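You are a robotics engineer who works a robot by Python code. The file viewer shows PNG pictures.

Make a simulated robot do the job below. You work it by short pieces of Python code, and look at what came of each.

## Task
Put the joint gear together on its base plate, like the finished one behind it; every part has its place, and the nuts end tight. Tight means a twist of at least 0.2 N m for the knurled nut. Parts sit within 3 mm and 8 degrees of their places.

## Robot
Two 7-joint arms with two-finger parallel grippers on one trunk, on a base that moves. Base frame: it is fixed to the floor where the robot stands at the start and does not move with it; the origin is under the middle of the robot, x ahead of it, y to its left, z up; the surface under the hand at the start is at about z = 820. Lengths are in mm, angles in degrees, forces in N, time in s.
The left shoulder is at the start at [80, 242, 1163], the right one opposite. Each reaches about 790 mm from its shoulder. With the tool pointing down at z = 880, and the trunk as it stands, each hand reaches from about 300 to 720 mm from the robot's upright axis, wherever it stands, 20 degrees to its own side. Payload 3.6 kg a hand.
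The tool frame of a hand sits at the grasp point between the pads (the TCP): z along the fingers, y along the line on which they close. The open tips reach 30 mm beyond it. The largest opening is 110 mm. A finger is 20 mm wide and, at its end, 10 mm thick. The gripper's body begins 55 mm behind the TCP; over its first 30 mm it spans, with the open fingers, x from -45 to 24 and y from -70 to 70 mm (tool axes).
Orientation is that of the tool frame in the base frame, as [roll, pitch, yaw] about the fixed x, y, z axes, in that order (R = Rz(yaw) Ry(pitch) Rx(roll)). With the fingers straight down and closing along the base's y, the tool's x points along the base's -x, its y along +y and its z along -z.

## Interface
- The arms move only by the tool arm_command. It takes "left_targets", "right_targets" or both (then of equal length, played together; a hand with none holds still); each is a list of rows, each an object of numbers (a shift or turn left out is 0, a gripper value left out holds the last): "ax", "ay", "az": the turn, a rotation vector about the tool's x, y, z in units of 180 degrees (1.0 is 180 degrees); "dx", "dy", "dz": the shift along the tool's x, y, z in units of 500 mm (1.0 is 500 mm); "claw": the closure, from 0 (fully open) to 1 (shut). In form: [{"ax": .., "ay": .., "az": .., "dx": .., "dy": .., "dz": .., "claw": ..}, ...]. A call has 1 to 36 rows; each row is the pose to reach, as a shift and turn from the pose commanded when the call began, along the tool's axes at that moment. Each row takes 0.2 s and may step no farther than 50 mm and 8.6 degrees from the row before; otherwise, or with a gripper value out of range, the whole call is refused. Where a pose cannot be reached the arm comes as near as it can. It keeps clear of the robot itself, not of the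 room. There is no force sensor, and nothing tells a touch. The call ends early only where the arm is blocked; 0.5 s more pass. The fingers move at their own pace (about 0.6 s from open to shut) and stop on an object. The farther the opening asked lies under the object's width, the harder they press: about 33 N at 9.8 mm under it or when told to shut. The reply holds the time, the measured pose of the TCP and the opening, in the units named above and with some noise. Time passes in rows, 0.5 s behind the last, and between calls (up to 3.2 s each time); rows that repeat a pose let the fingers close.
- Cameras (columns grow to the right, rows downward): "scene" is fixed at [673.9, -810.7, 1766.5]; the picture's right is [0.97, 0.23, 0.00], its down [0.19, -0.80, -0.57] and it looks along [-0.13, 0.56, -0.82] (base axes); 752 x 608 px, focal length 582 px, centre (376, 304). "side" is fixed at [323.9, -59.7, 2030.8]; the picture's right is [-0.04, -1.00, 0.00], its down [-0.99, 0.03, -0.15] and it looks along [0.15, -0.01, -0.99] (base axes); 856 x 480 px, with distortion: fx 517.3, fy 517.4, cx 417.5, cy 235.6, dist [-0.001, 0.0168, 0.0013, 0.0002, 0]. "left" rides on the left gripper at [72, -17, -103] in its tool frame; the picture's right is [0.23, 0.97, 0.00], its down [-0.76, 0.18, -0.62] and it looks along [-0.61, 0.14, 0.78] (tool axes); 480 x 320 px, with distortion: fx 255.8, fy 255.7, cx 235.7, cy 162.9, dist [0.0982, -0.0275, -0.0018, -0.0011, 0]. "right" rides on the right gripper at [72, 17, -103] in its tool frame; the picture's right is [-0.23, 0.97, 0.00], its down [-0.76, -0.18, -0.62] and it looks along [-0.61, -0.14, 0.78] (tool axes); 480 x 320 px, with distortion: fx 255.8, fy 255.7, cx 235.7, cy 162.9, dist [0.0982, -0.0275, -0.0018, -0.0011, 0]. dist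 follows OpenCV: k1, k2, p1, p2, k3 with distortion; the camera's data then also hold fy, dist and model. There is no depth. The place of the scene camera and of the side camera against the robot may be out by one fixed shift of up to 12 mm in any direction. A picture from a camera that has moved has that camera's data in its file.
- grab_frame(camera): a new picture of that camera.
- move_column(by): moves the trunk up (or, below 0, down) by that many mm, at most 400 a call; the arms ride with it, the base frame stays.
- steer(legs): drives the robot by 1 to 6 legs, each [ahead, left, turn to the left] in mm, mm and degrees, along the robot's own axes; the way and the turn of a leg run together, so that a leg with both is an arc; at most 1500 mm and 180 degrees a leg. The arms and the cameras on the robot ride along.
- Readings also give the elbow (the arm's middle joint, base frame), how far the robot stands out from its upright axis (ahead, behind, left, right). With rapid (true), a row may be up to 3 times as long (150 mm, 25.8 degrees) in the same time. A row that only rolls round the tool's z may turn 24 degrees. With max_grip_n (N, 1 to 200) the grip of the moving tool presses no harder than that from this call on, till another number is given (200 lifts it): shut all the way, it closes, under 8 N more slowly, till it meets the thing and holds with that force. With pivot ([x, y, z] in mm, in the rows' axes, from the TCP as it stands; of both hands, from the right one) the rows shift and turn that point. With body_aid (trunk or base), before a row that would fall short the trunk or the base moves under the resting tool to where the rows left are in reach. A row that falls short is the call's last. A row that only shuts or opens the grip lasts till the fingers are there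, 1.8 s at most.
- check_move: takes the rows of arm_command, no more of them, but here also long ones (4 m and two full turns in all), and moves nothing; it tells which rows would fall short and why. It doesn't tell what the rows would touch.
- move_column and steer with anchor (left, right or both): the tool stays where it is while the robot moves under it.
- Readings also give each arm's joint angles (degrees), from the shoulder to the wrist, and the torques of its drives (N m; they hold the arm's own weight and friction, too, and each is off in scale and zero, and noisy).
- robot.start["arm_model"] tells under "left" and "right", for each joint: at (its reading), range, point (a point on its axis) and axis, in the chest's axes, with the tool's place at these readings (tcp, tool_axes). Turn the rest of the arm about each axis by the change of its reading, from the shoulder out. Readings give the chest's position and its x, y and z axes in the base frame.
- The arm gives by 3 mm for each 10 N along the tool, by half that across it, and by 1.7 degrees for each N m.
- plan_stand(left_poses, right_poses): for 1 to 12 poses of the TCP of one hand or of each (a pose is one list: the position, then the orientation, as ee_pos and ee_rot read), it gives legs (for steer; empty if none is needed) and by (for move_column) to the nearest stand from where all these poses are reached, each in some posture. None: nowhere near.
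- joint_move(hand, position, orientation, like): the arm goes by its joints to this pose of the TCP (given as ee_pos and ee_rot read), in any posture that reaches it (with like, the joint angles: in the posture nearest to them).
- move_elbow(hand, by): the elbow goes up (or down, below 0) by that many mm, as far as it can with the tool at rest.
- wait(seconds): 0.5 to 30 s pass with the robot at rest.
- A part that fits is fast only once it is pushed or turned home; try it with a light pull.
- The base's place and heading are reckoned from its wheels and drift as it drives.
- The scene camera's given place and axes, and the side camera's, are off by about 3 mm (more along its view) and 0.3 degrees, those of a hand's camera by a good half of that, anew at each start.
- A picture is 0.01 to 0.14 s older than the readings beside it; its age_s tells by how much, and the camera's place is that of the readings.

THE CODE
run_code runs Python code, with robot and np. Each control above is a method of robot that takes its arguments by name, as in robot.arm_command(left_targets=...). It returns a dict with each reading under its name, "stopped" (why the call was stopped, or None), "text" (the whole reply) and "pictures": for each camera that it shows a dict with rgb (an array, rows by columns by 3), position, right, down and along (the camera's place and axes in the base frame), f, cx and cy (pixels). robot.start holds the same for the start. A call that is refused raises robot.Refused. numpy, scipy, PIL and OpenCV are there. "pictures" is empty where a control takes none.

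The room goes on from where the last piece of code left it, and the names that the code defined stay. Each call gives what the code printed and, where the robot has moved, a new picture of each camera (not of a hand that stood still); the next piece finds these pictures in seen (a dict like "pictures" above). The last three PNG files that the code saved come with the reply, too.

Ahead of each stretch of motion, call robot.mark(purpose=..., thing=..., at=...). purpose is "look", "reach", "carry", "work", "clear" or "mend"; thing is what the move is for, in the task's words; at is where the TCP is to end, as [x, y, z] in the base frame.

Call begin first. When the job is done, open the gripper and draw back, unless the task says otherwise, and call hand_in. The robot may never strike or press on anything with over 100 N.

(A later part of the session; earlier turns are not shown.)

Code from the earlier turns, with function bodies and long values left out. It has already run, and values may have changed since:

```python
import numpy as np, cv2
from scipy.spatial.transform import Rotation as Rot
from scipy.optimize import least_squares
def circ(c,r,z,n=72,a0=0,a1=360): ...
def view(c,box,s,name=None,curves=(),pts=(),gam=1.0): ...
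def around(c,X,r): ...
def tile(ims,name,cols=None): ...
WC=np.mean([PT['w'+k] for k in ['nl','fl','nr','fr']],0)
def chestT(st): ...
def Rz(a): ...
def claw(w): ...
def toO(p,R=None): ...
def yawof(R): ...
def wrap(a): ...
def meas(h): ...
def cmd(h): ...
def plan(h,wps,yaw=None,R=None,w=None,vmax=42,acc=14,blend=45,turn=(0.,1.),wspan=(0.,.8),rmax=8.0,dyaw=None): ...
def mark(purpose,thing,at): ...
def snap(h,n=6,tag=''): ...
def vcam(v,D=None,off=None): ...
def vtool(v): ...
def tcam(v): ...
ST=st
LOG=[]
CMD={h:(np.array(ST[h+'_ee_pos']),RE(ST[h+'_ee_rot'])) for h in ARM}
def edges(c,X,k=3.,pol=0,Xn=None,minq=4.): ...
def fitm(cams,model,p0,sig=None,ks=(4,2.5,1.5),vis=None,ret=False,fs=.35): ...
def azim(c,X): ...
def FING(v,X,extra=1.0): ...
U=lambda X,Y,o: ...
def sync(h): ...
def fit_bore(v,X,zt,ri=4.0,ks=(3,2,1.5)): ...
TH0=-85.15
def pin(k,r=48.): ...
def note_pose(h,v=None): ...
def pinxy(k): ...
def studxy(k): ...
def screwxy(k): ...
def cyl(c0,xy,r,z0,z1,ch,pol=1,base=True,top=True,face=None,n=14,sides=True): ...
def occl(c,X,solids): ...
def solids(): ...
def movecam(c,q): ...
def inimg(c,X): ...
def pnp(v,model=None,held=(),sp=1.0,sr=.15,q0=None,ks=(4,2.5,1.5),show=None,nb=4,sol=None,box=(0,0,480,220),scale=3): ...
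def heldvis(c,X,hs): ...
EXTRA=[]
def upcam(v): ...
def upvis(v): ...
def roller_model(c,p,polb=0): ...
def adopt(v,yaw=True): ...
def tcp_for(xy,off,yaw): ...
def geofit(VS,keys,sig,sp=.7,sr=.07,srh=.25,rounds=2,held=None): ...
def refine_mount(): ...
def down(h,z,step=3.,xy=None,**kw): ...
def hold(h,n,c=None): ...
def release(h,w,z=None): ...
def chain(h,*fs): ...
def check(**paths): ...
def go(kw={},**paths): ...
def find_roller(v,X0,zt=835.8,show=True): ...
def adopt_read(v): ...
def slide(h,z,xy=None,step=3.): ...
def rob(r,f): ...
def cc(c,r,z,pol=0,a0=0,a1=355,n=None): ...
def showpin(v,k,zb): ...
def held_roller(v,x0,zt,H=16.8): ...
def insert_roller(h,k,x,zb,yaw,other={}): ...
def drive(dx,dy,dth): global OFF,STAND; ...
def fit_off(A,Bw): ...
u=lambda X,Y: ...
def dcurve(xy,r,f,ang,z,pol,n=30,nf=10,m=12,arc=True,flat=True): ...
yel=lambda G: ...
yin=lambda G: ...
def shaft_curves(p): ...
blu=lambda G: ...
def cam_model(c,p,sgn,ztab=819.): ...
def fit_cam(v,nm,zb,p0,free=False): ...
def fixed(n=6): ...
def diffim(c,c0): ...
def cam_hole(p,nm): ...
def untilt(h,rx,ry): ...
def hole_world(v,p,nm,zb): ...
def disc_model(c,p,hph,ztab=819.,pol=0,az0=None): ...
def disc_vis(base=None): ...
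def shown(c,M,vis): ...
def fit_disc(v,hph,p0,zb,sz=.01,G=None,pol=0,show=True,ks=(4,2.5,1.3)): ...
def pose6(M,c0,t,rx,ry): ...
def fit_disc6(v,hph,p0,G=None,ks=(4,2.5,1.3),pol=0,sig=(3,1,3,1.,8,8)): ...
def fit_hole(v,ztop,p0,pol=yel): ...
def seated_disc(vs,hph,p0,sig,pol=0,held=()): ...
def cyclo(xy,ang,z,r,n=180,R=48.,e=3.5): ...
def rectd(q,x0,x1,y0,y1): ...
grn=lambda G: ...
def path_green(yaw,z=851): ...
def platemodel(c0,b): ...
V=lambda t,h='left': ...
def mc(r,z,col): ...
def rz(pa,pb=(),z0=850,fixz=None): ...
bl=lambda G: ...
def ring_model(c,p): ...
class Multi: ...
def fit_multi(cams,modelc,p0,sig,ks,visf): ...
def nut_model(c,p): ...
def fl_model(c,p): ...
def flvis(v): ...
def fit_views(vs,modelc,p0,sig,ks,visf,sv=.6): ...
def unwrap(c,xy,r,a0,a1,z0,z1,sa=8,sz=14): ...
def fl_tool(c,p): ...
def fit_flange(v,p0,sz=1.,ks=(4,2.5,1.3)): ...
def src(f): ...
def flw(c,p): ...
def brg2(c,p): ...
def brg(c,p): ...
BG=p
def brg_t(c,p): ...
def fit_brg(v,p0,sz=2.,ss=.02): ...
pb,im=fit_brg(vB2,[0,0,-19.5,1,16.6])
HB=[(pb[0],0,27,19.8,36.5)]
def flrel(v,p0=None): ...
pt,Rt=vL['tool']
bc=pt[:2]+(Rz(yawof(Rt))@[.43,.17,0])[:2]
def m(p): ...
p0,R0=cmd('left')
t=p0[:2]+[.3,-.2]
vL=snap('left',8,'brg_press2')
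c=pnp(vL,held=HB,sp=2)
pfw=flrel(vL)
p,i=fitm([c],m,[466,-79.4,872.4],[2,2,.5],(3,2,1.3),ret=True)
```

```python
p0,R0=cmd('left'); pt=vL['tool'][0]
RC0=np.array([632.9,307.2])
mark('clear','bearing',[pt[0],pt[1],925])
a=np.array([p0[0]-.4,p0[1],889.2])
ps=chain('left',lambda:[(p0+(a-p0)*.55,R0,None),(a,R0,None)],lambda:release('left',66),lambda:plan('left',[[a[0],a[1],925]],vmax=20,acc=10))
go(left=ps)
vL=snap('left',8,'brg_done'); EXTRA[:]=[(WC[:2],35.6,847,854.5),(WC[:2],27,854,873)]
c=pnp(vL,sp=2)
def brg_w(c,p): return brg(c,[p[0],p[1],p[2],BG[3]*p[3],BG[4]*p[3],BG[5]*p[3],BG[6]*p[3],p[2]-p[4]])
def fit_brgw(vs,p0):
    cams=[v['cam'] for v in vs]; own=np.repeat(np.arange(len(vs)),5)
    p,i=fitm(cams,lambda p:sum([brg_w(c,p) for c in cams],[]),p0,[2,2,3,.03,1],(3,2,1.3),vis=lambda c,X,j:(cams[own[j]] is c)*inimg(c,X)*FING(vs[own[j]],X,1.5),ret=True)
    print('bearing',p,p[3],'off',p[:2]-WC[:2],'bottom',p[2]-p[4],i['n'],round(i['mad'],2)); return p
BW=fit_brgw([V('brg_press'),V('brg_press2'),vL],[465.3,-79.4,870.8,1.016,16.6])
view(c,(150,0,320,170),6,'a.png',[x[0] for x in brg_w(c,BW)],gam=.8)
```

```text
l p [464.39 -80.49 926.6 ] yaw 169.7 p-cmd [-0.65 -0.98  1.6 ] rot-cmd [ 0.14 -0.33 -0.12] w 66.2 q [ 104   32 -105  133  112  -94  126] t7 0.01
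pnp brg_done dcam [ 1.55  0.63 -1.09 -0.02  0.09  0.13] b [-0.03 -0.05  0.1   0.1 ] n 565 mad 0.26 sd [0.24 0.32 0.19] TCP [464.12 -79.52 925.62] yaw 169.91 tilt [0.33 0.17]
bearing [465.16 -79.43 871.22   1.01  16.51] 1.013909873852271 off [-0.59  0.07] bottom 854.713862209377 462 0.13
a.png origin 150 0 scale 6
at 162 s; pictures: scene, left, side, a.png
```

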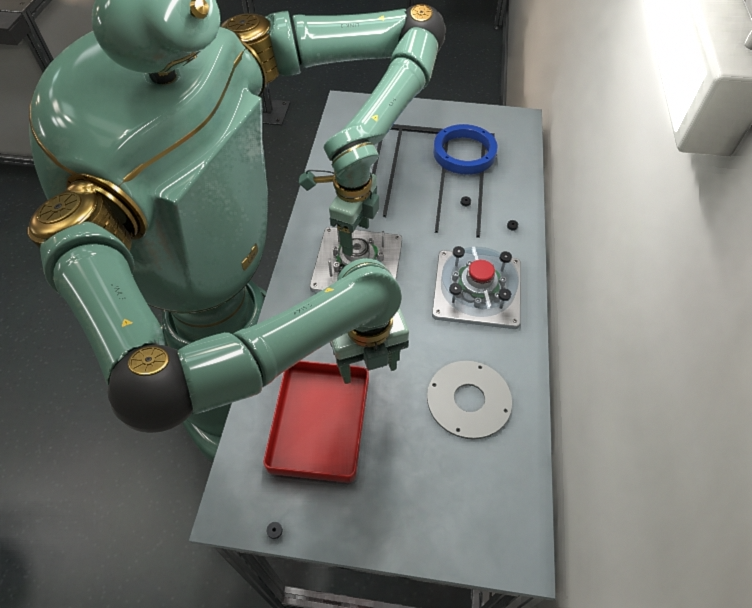

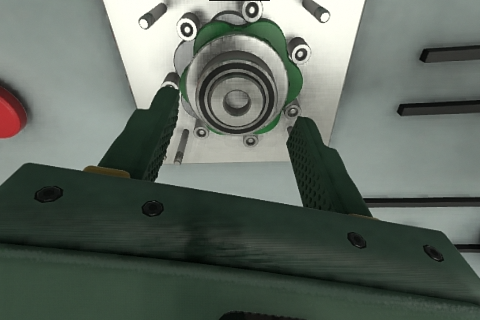

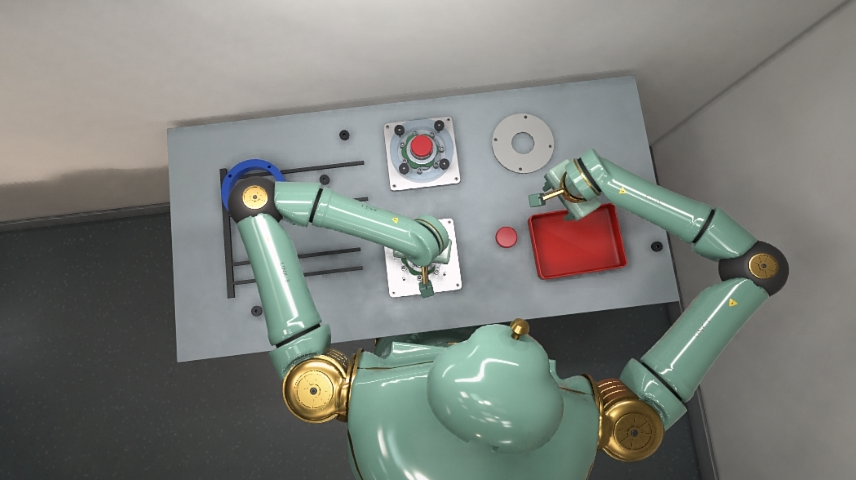

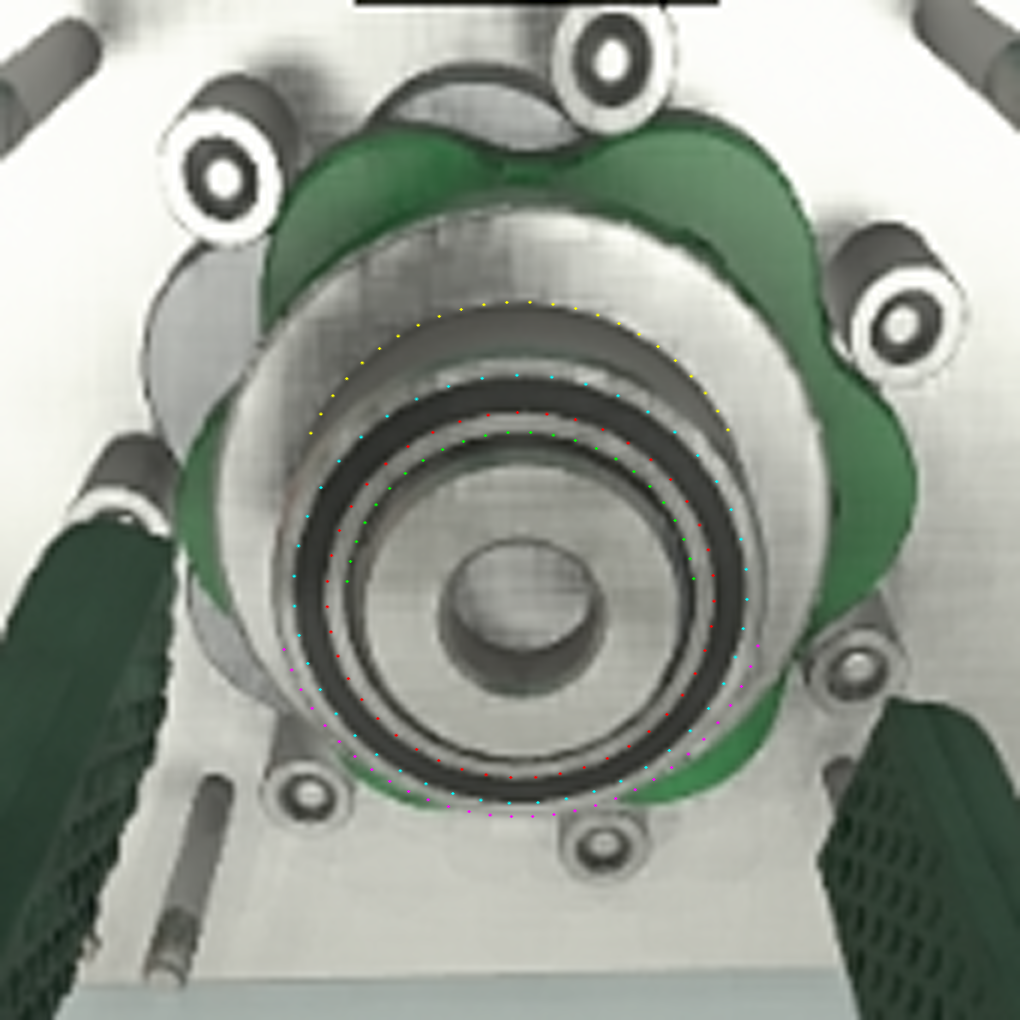

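```python
adopt(vL); untilt('left',0,-.25)
mark('reach','blue ring',[*RC0,873])
p0,_=cmd('left')
go(left=plan('left',[[RC0[0]-15,RC0[1]-35,930],[*RC0,900]],yaw=191.8,w=80,turn=(0,.85)))
vR1=snap('left',8,'ring_hover'); c=vcam(vR1)
def ringm(c,p,holes=True):
    x,y,th,zt,Ro,Ri,h,rh=p; az=azim(c,[x,y]); xy=np.array([x,y]); zb=zt-h
    M=[cc(xy,Ro,zt,1,az+60,az+300,60),cc(xy,Ri,zt,-1,az-75,az+75,40),cc(xy,Ri,zb,-1,az+105,az+255,40),cc(xy,Ri,zt,1,az+110,az+250,30)]
    for k in range(4): a=np.radians(th+90*k); M.append(cc(xy+66*np.array([np.cos(a),np.sin(a)]),rh,zt,1,0,340,18))
    return M
view(c,(0,0,480,240),3,'a.png',[x[0] for x in ringm(c,[*RC0,-33.2,852.8,75,57,26.8,3.4])],gam=.7)
```

```text
adopt: seen-cmd [-0.91 -0.01  0.62] dyaw 0.11
 l p [635.81 306.85 901.4 ] yaw -168.5 p-cmd [ 2.91 -0.35  1.4 ] rot-cmd [-0.06 -0.22 -0.32] w 80.1 q [  98   78 -101   91  117  -92   59] t7 0.09
a.png origin 0 0 scale 3
at 165 s; pictures: scene, left, side, a.png
```

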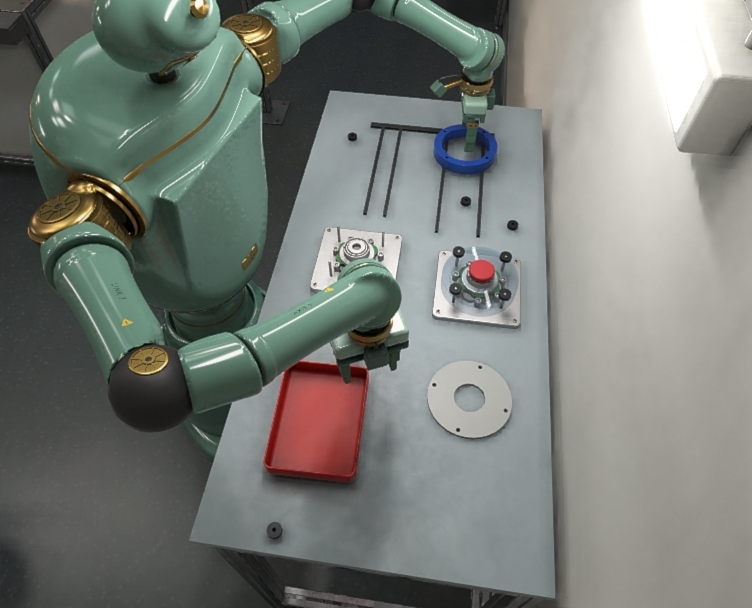

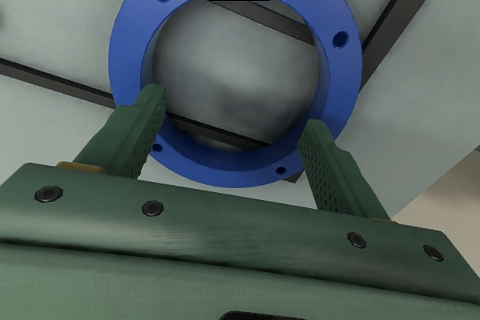

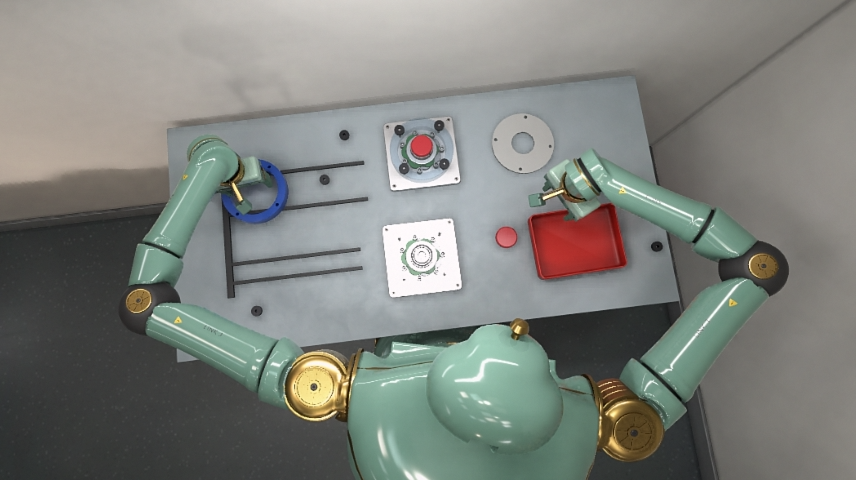

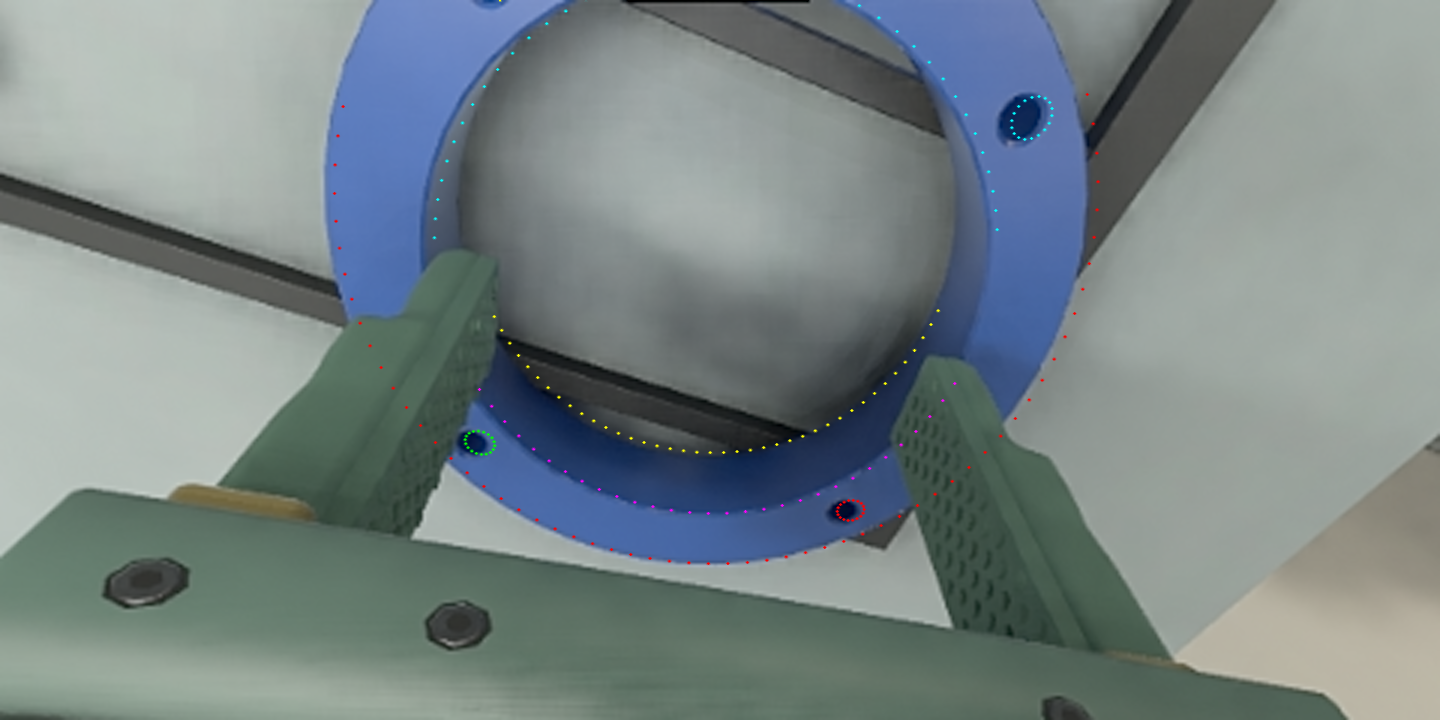

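```python
def ringm(c,p):
    x,y,th,zt,Ro,Ri,h,rh=p; az=azim(c,[x,y]); xy=np.array([x,y]); zb=zt-h
    M=[cc(xy,Ro,zt,0,az+45,az+315,70),cc(xy,Ri,zt,0,az-85,az+85,40),cc(xy,Ri,zb,0,az+70,az+290,50),cc(xy,Ri,zt,1,az+110,az+250,30)]
    for k in range(4): a=np.radians(th+90*k); M.append(cc(xy+66*np.array([np.cos(a),np.sin(a)]),rh,zt,1,0,340,18))
    return M
p,i=fitm([c],lambda p:ringm(c,p),[632.5,305.5,-33.2,852.8,75,57,26.8,4],[3,3,2,2,1,1,1,.5],(5,3,1.5),vis=lambda c,X,j:inimg(c,X)&FING(vR1,X,1.5),ret=True); print(p,i['n'],i['mad']); RG=p
M=ringm(c,p)
im=view(c,(95,0,375,195),4,None,[x[0] for x in M],gam=.7)
hs=[view(c,around(c,M[4+k][0].mean(0),14),10,None,[M[4+k][0]],gam=.6) for k in (0,1,3)]+[view(c,around(c,M[4+k][0].mean(0),14),10,None,[],gam=.6) for k in (0,1,3)]
tile([im],'a.png'); tile(hs,'b.png',3)
print(vtool(vR1)[0],meas('left')[0],cmd('left')[0])
```

```text
[633.8  305.39 -33.14 852.83  74.91  57.58  26.74   3.64] 166 0.24182040031358681
[634.84 307.08 901.25] [635.81 306.85 901.4 ] [632.9 307.2 900. ]
at 165 s; pictures: a.png, b.png
```

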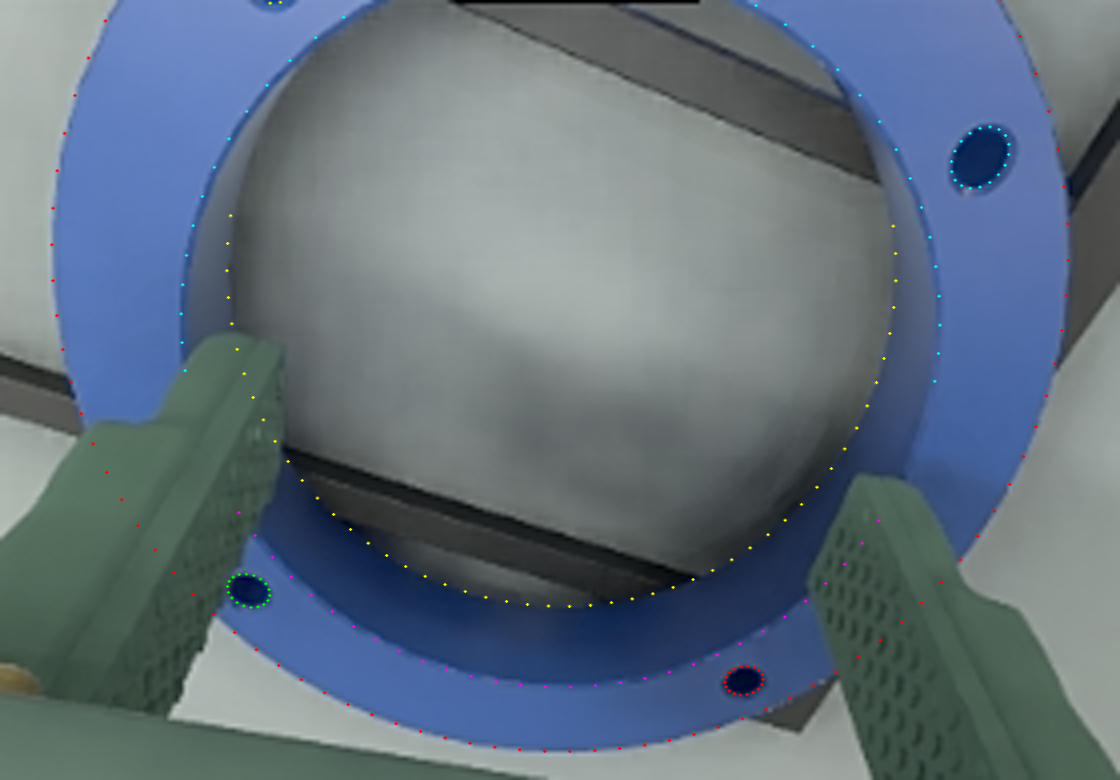

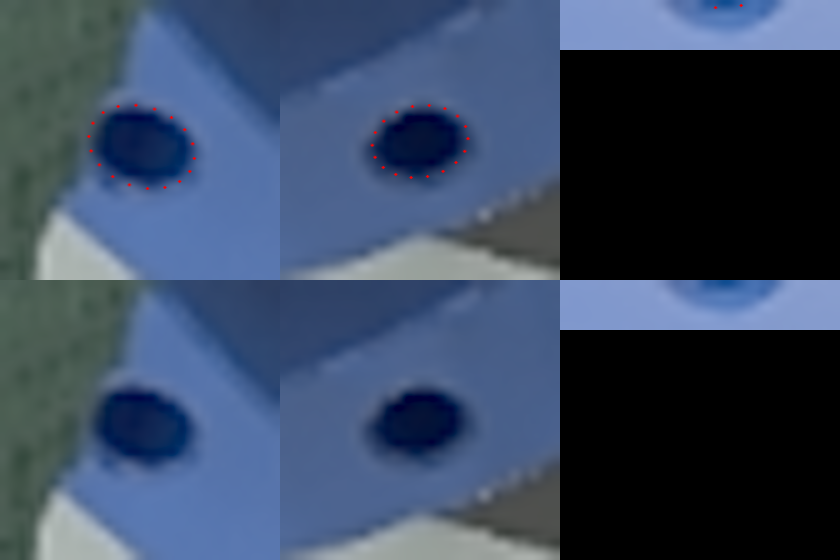

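```python
pt,Rt=vtool(vR1); CMD['left']=toO(pt,Rz(wrap(yawof(Rt)-191.8)*.5)@cmd('left')[1])
ps=chain('left',lambda:plan('left',[[RG[0],RG[1],885],[RG[0],RG[1],RG[3]+20.5]],yaw=RG[2]+225,w=86,wspan=(.2,1),vmax=14,acc=6,blend=6),lambda:hold('left',1),lambda:hold('left',1,claw(108)))
go(left=ps)
vR2=snap('left',8,'ring_grip')
def fit_ring(v,p0,sig=(3,3,2,2,.1,.2,.3,.2),ks=(4,2.5,1.3),tilt=False,show=True):
    cu=upcam(v); bv=upvis(v)
    def M(p):
        out=ringm(cu,p[:8])
        if not tilt: return out
        Q=Rot.from_rotvec(np.radians([p[8],p[9],0])).as_matrix(); o=np.array([p[0],p[1],p[3]])
        return [((X-o)@Q.T+o,(Xn-o)@Q.T+o,pol) for X,Xn,pol in out]
    p0=list(p0[:8])+([0,0] if tilt else []); sig=list(sig)+([2,2] if tilt else [])
    p,i=fitm([cu],M,p0,sig,ks,vis=lambda c,X,j:inimg(c,X)&bv(c,X,j,1.5),ret=True)
    print(v['tag'],'ring in tool',p,i['n'],round(i['mad'],2)); return p,view(cu,(60,0,420,220),3.3,None,[m[0] for m in M(p)],gam=.7)
pr,im=fit_ring(vR2,[0,0,45,-20.5,*RG[4:]]); tile([im],'a.png')
```

```text
l p [634.22 305.54 874.  ] yaw -168.1 p-cmd [0.42 0.15 0.67] rot-cmd [-0.1  -0.02  0.02] w 94.9 q [  94   78 -102   90  114  -87   58] t7 0.07
ring_grip ring in tool [ -0.92  -0.05  45.2  -20.06  74.93  57.59  26.52   3.63] 117 0.27
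at 171 s; pictures: scene, left, side, a.png
```

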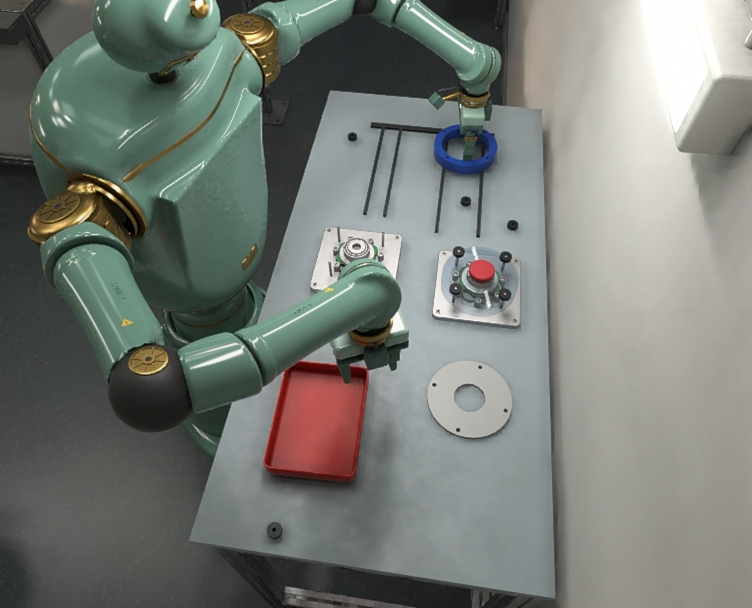

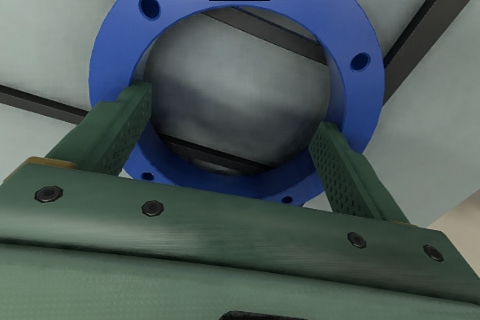

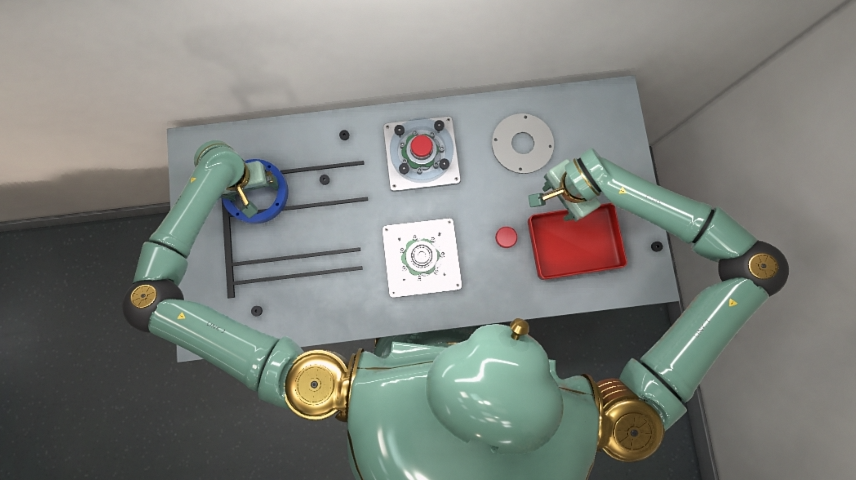

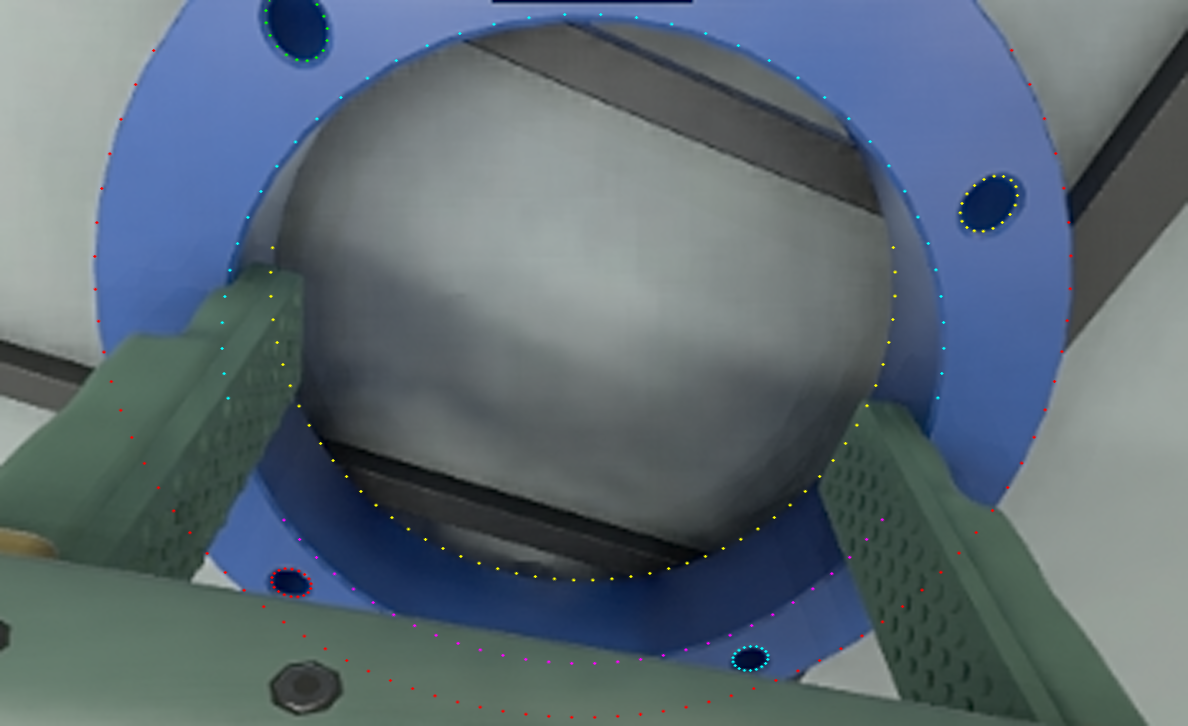

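```python
yr=184.85+45-pr[2]; tr=tcp_for(WC,pr[:2],yr)
mark('carry','blue ring',[*tr,877.5])
p0,R0=cmd('left')
go(left=plan('left',[p0+[0,0,15]],vmax=8,acc=4))
vR3=snap('left',8,'ring_lift')
pr3,im=fit_ring(vR3,pr,tilt=True); tile([im],'a.png')
pr2,im=fit_ring(vR2,pr,tilt=True)
print(ST['left_joint torques'],LOG[-2]['left_joint torques'])
```

```text
l p [633.62 305.34 887.9 ] yaw -168.0 p-cmd [-0.18 -0.06 -0.43] rot-cmd [-0.   -0.    0.12] w 94.9 q [  96   78 -101   91  115  -90   60] t7 0.05
ring_lift ring in tool [ -0.92  -0.03  45.16 -19.89  74.94  57.57  26.71   3.64  -0.11   0.49] 128 0.16
ring_grip ring in tool [ -0.9   -0.02  45.17 -19.93  74.95  57.55  26.61   3.64  -0.14   0.43] 118 0.19
[10.48, 0.76, 9.08, 0.6, -0.01, 0.03, 0.05] [9.29, 0.9, 7.35, 0.29, -0.24, -0.06, 0.07]
at 172 s; pictures: scene, left, side, a.png
```

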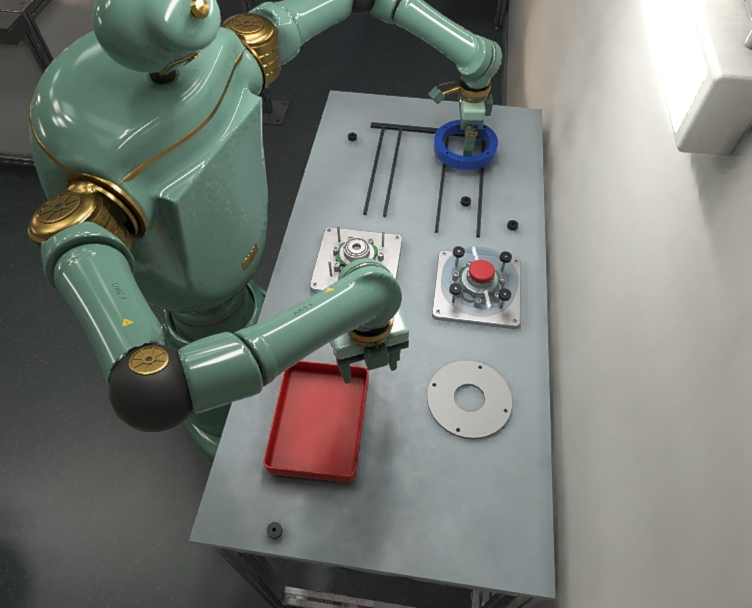

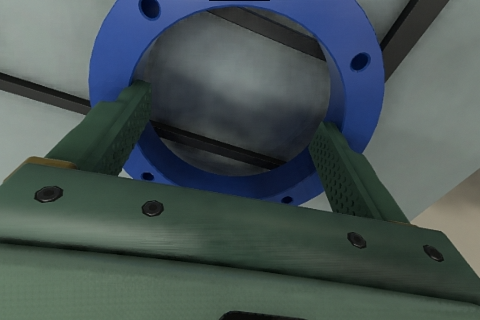

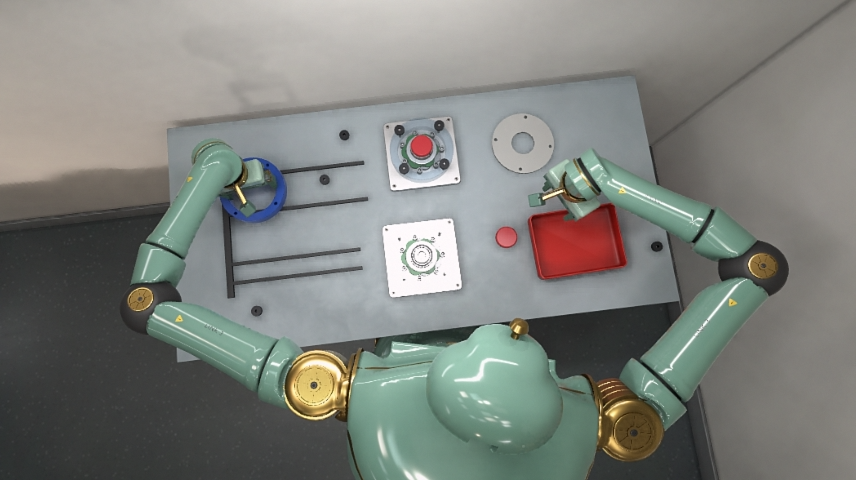

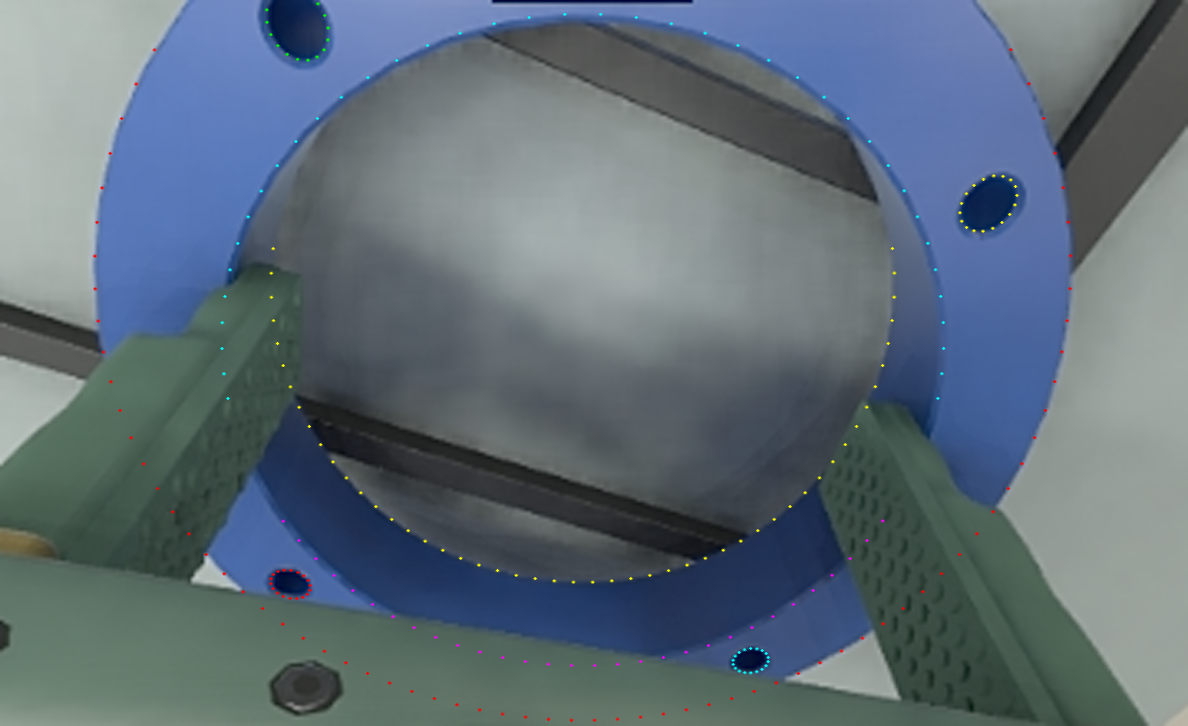

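```python
def annvis(c,X,xy,Ri,Ro,z0,z1,m=1.):
    D=X-c.p; ok=np.ones(len(X),bool); rs=[]
    for z in np.linspace(z0,z1,7):
        t=np.minimum((z-c.p[2])/D[:,2],1.); rs.append(np.where((z-c.p[2])/D[:,2]<1.,np.linalg.norm(c.p[:2]+D[:,:2]*t[:,None]-xy,axis=1),np.nan))
    rs=np.array(rs); return ~((rs>Ri-m)&(rs<Ro+m)).any(0)
def pnp2(v,model,vis,sp=1.5,sr=.15,ks=(4,2.5,1.5),nb=4,show=None,box=(0,0,480,220),scale=3,q0=None,sb=.1):
    """vis(c,X,c0,Xr): c,X in the world; c0,Xr the same rays as the reading has them (for things on the hand)"""
    c0=vcam(v); x=np.zeros(6+nb); sg=np.r_[[sp]*3,[sr]*3,np.broadcast_to(sb,nb)]; pt,Rt=vtool(v)
    if q0 is not None: x[:6]=q0
    for k in ks:
        c=movecam(c0,x); E=[]
        for j,(X,Xn,pol) in enumerate(model(c0,x[6:])):
            ok=inimg(c,X)
            if not ok.any(): continue
            Xr=(X-c.p)@c.R@c0.R.T+c0.p
            ok&=FING(v,Xr,1.5)&vis(c,X,c0,Xr)
            if not ok.any(): continue
            e,nn,w=edges(c,X,k,pol,Xn); E.append((j,e,nn,w*ok))
        def res(y):
            c=movecam(c0,y); M=model(c0,y[6:])
            return np.r_[rob(np.concatenate([((c.proj(M[j][0])-e)*nn).sum(1)*w for j,e,nn,w in E]),max(.35,k/5)),y/sg*.6]
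        s=least_squares(res,x); x=s.x
    c=movecam(c0,x); w=np.concatenate([e[3] for e in E]); r=res(x)[:len(w)]
    Q=c.R@c0.R.T; v['cam']=c; v['tool']=(c.p+Q@(pt-c0.p),Q@Rt); v['E']=E; v['x']=x
    sd=np.sqrt(np.diag(np.linalg.inv(s.jac.T@s.jac)))*.6
    print('pnp',v['tag'],'dcam',x[:6],'b',x[6:],'n',int((w>0).sum()),'mad %.2f'%np.median(np.abs(r[w>0]/w[w>0])),'sd',sd[:6],'TCP',v['tool'][0],'yaw %.2f'%yawof(v['tool'][1]),'tilt',np.degrees(v['tool'][1][:2,2]))
    if show:
        M=model(c0,x[6:]); view(c,box,scale,show,[(M[j][0][w>0],(255,0,0)) for j,e,nn,w in E if (w>0).any()],gam=.8)
    return c
def ringvis(v):
    pt,Rt=vtool(v); return lambda c,X,c0,Xr:occl(c,X,solids())&annvis(c0,Xr,(pt+Rt@[-.9,0,0])[:2],57,75,pt[2]-46.7,pt[2]-19.9)
def ringerr(v,p):
    """bottom mouths of the ring's holes against the studs"""
    pt,Rt=v['tool']; F=np.diag([1.,-1,-1]); Q=Rot.from_rotvec(np.radians([p[8],p[9],0])).as_matrix() if len(p)>8 else np.eye(3); o=np.array([p[0],p[1],p[3]]); H=[]
    for k in range(4): a=np.radians(p[2]+90*k); H.append(pt+Rt@F@(o+Q@[66*np.cos(a),66*np.sin(a),-p[6]]))
    H=np.array(H); cen=H.mean(0); d=H[:,:2]-cen[:2]; ang=np.mean((np.degrees(np.arctan2(d[:,1],d[:,0]))-(TH0+45)+45)%90-45)
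    print('ring bottom centre-WC',cen[:2]-WC[:2],'angle %.2f'%ang,'z of mouths',H[:,2]); return cen[:2]-WC[:2],ang
yr=184.85+45-45.16; tr=tcp_for(WC,pr3[:2],yr); p0,R0=cmd('left')
go(left=plan('left',[[p0[0]-8,p0[1]-20,938],[tr[0]+18,tr[1]+40,945],[tr[0],tr[1],940],[tr[0],tr[1],929]],yaw=yr,vmax=34,acc=9,turn=(.1,.8),blend=40))
vL=snap('left',8,'ring_over'); c=pnp2(vL,platemodel,ringvis(vL),sp=2,show='a.png')
pr4,im=fit_ring(vL,pr3,tilt=True); print('seen-cmd',vL['tool'][0]-cmd('left')[0]); e,a=ringerr(vL,pr4)
```

```text
l p [464.09 -81.09 926.  ] yaw -175.1 p-cmd [-0.74 -1.48 -3.  ] rot-cmd [-0.09 -0.11  0.19] w 95.5 q [ 106   32 -106  133  112  -92  141] t7 0.03
pnp ring_over dcam [ 0.07 -1.01 -1.01  0.06 -0.11  0.15] b [ 0.   -0.12  0.1   0.08] n 472 mad 0.28 sd [0.37 0.39 0.3  0.11 0.12 0.05] TCP [463.27 -80.27 924.64] yaw -175.00 tilt [ 0.23 -0.05]
a.png origin 0 0 scale 3
ring_over ring in tool [ -1.12  -0.07  45.09 -19.38  74.86  57.71  26.88   4.27  -0.01  -0.04] 131 0.12
seen-cmd [-1.56 -0.66 -4.36]
ring bottom centre-WC [-1.2  -0.64] angle 0.24 z of mouths [878.27 878.59 878.49 878.18]
at 178 s; pictures: scene, left, side, a.png
```

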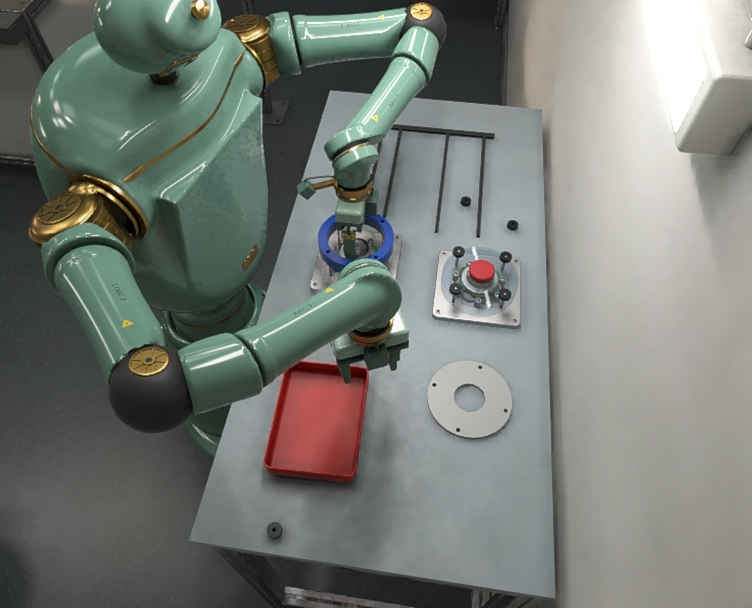

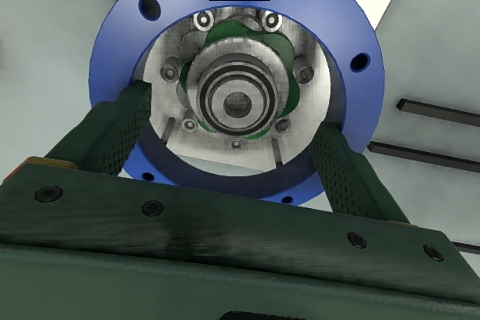

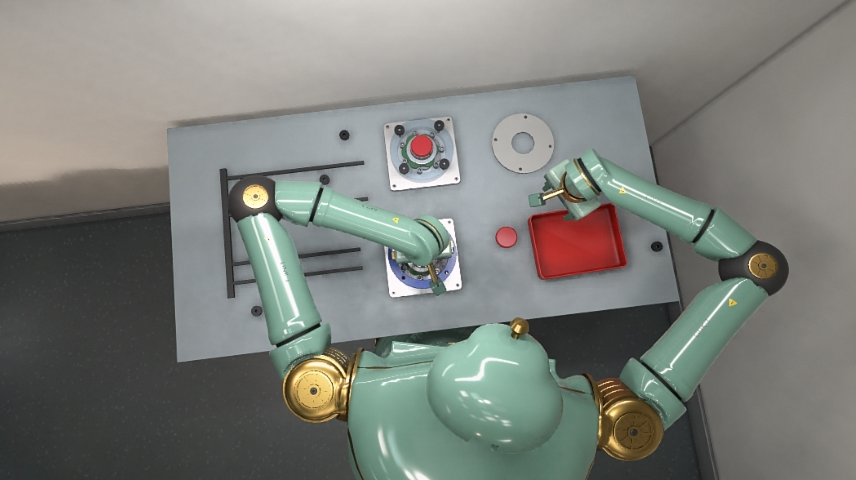

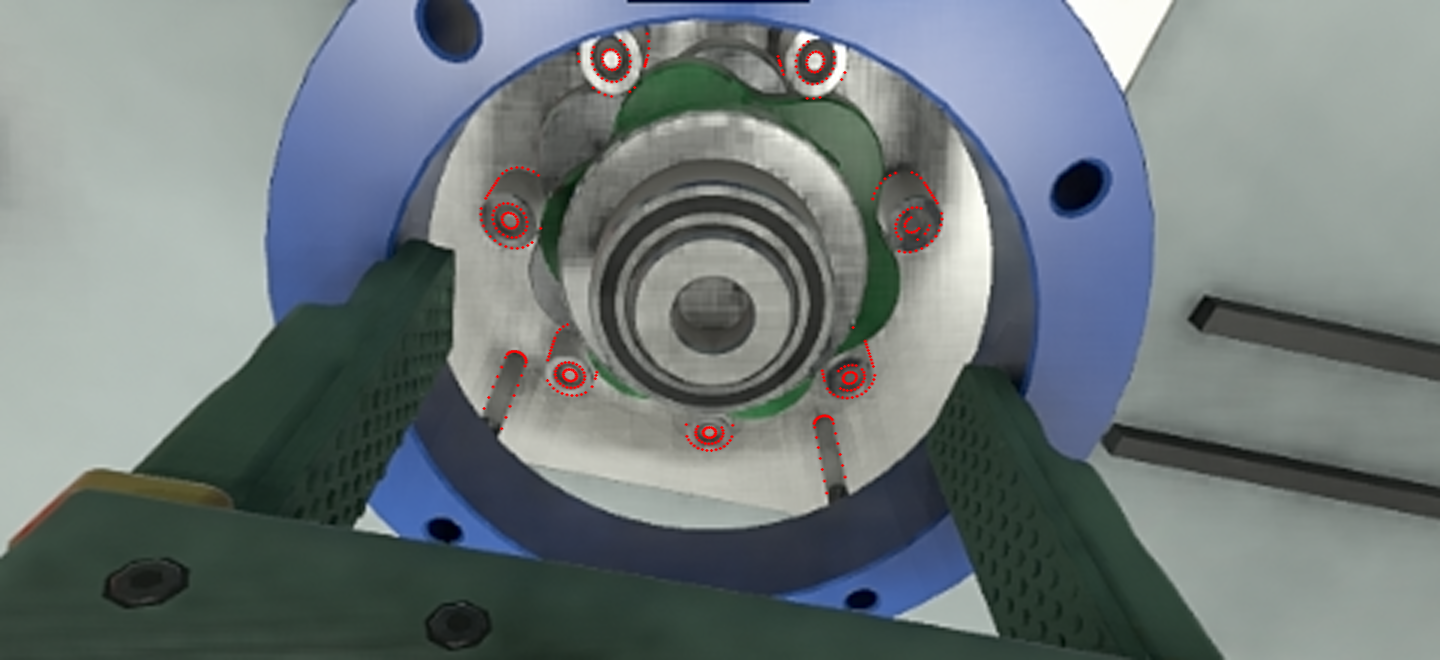

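```python
adopt(vL); p0,R0=cmd('left')
q=p0+[-e[0]*.9,-e[1]*.9,-.9]
go(left=[(q,Rz(-a)@R0,None)]*2)
vL=snap('left',8,'ring_over2'); c=pnp2(vL,platemodel,ringvis(vL),sp=2)
pr4,im=fit_ring(vL,pr4,tilt=True); print('seen-cmd',vL['tool'][0]-cmd('left')[0]); e,a=ringerr(vL,pr4); tile([im],'a.png')
```

```text
adopt: seen-cmd [-1.56 -0.66 -4.36] dyaw 0.31
 l p [466.48 -79.38 926.7 ] yaw -175.8 p-cmd [2.14 0.32 2.96] rot-cmd [-0.1  -0.01 -0.59] w 95.5 q [ 106   32 -106  132  112  -92  140] t7 0.01
pnp ring_over2 dcam [ 0.41  0.27 -1.06  0.06 -0.14  0.11] b [-0.   -0.14  0.05  0.12] n 468 mad 0.31 sd [0.38 0.39 0.31 0.11 0.12 0.05] TCP [464.77 -78.99 924.99] yaw -175.59 tilt [0.14 0.02]
ring_over2 ring in tool [ -1.08  -0.07  45.08 -19.31  74.82  57.68  27.     4.31  -0.     0.04] 131 0.13
seen-cmd [0.43 0.71 1.26]
ring bottom centre-WC [0.22 0.69] angle -0.36 z of mouths [878.53 878.82 878.84 878.55]
at 181 s; pictures: scene, side, a.png
```

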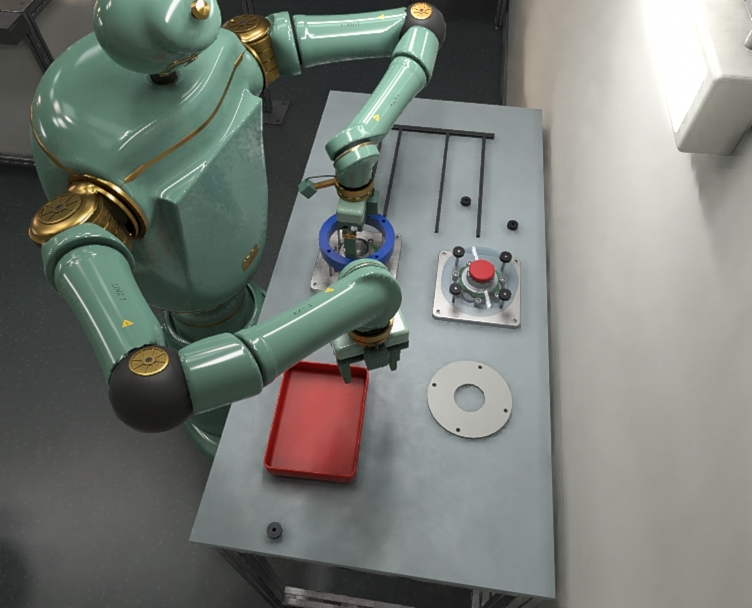

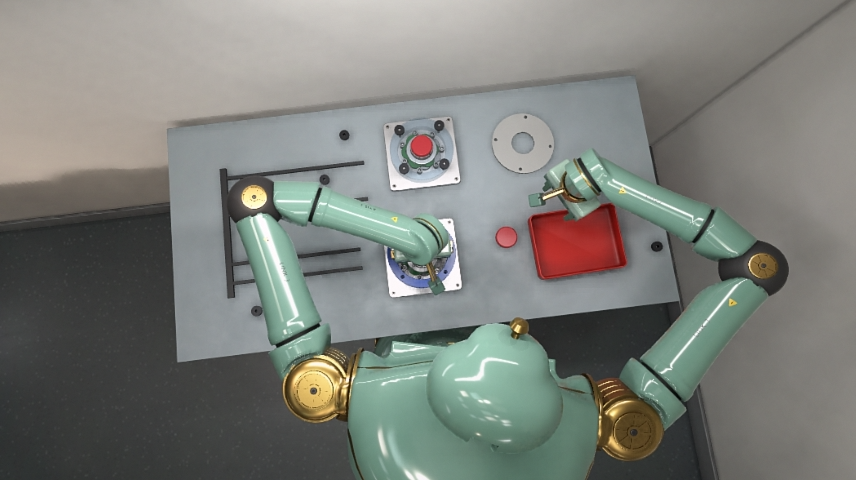

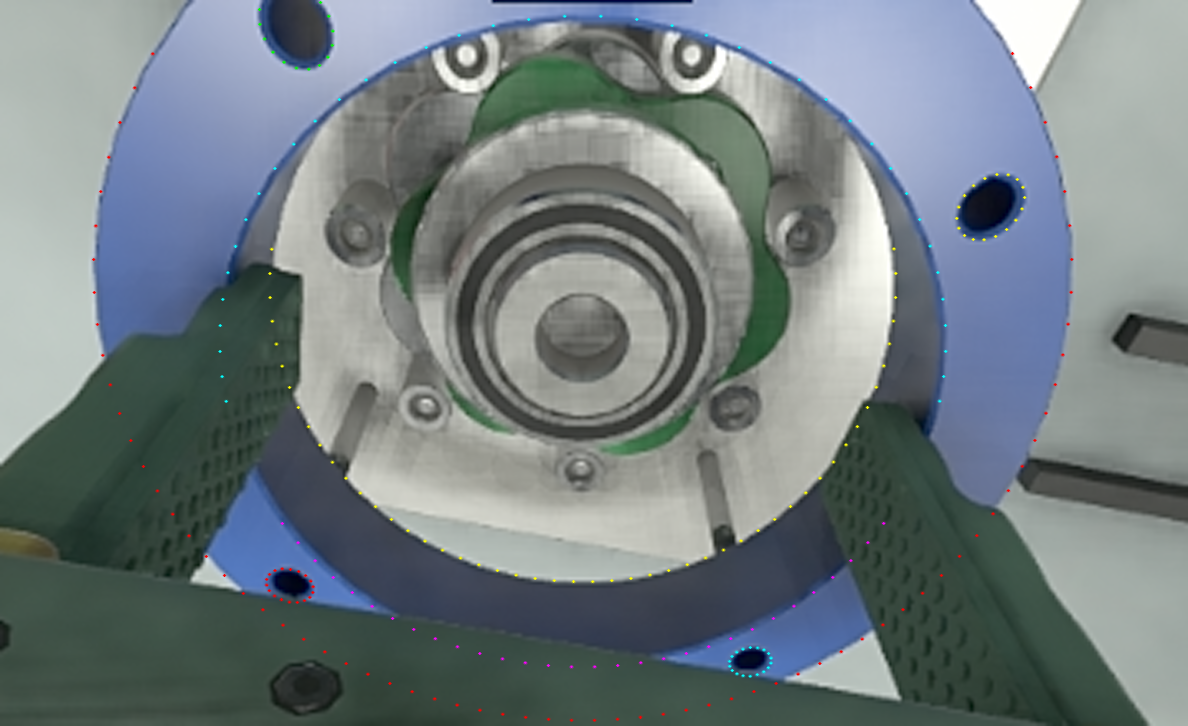

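```python
adopt(vL); p0,R0=cmd('left')
t=p0[:2]-e*.7; R1=Rz(-a*.6)@R0
go(left=[(np.array([*t,z]),R1,None) for z in (924.2,922.8,921.2,919.2,916.5)])
vL=snap('left',8,'ring_in'); c=pnp2(vL,platemodel,ringvis(vL),sp=2)
pr4,im=fit_ring(vL,pr4,tilt=True); print('seen-cmd',vL['tool'][0]-cmd('left')[0]); e,a=ringerr(vL,pr4); tile([im],'a.png')
```

```text
adopt: seen-cmd [0.43 0.71 1.26] dyaw -0.35
 l p [465.98 -79.78 917.  ] yaw -175.2 p-cmd [ 1.37 -0.31  0.5 ] rot-cmd [-0.09 -0.11  0.15] w 95.5 q [ 104   32 -107  132  111  -92  140] t7 0.07
pnp ring_in dcam [ 0.68 -0.33 -1.69  0.04 -0.06  0.08] b [-0.02 -0.16  0.05  0.18] n 453 mad 0.33 sd [0.35 0.37 0.3  0.11 0.12 0.05] TCP [464.96 -79.96 916.14] yaw -175.05 tilt [0.05 0.  ]
ring_in ring in tool [ -1.07  -0.07  45.07 -19.27  74.79  57.67  27.09   4.32  -0.01   0.1 ] 130 0.12
seen-cmd [ 0.35 -0.49 -0.36]
ring bottom centre-WC [ 0.36 -0.28] angle 0.17 z of mouths [869.66 869.9  869.91 869.68]
at 184 s; pictures: scene, left, side, a.png
```

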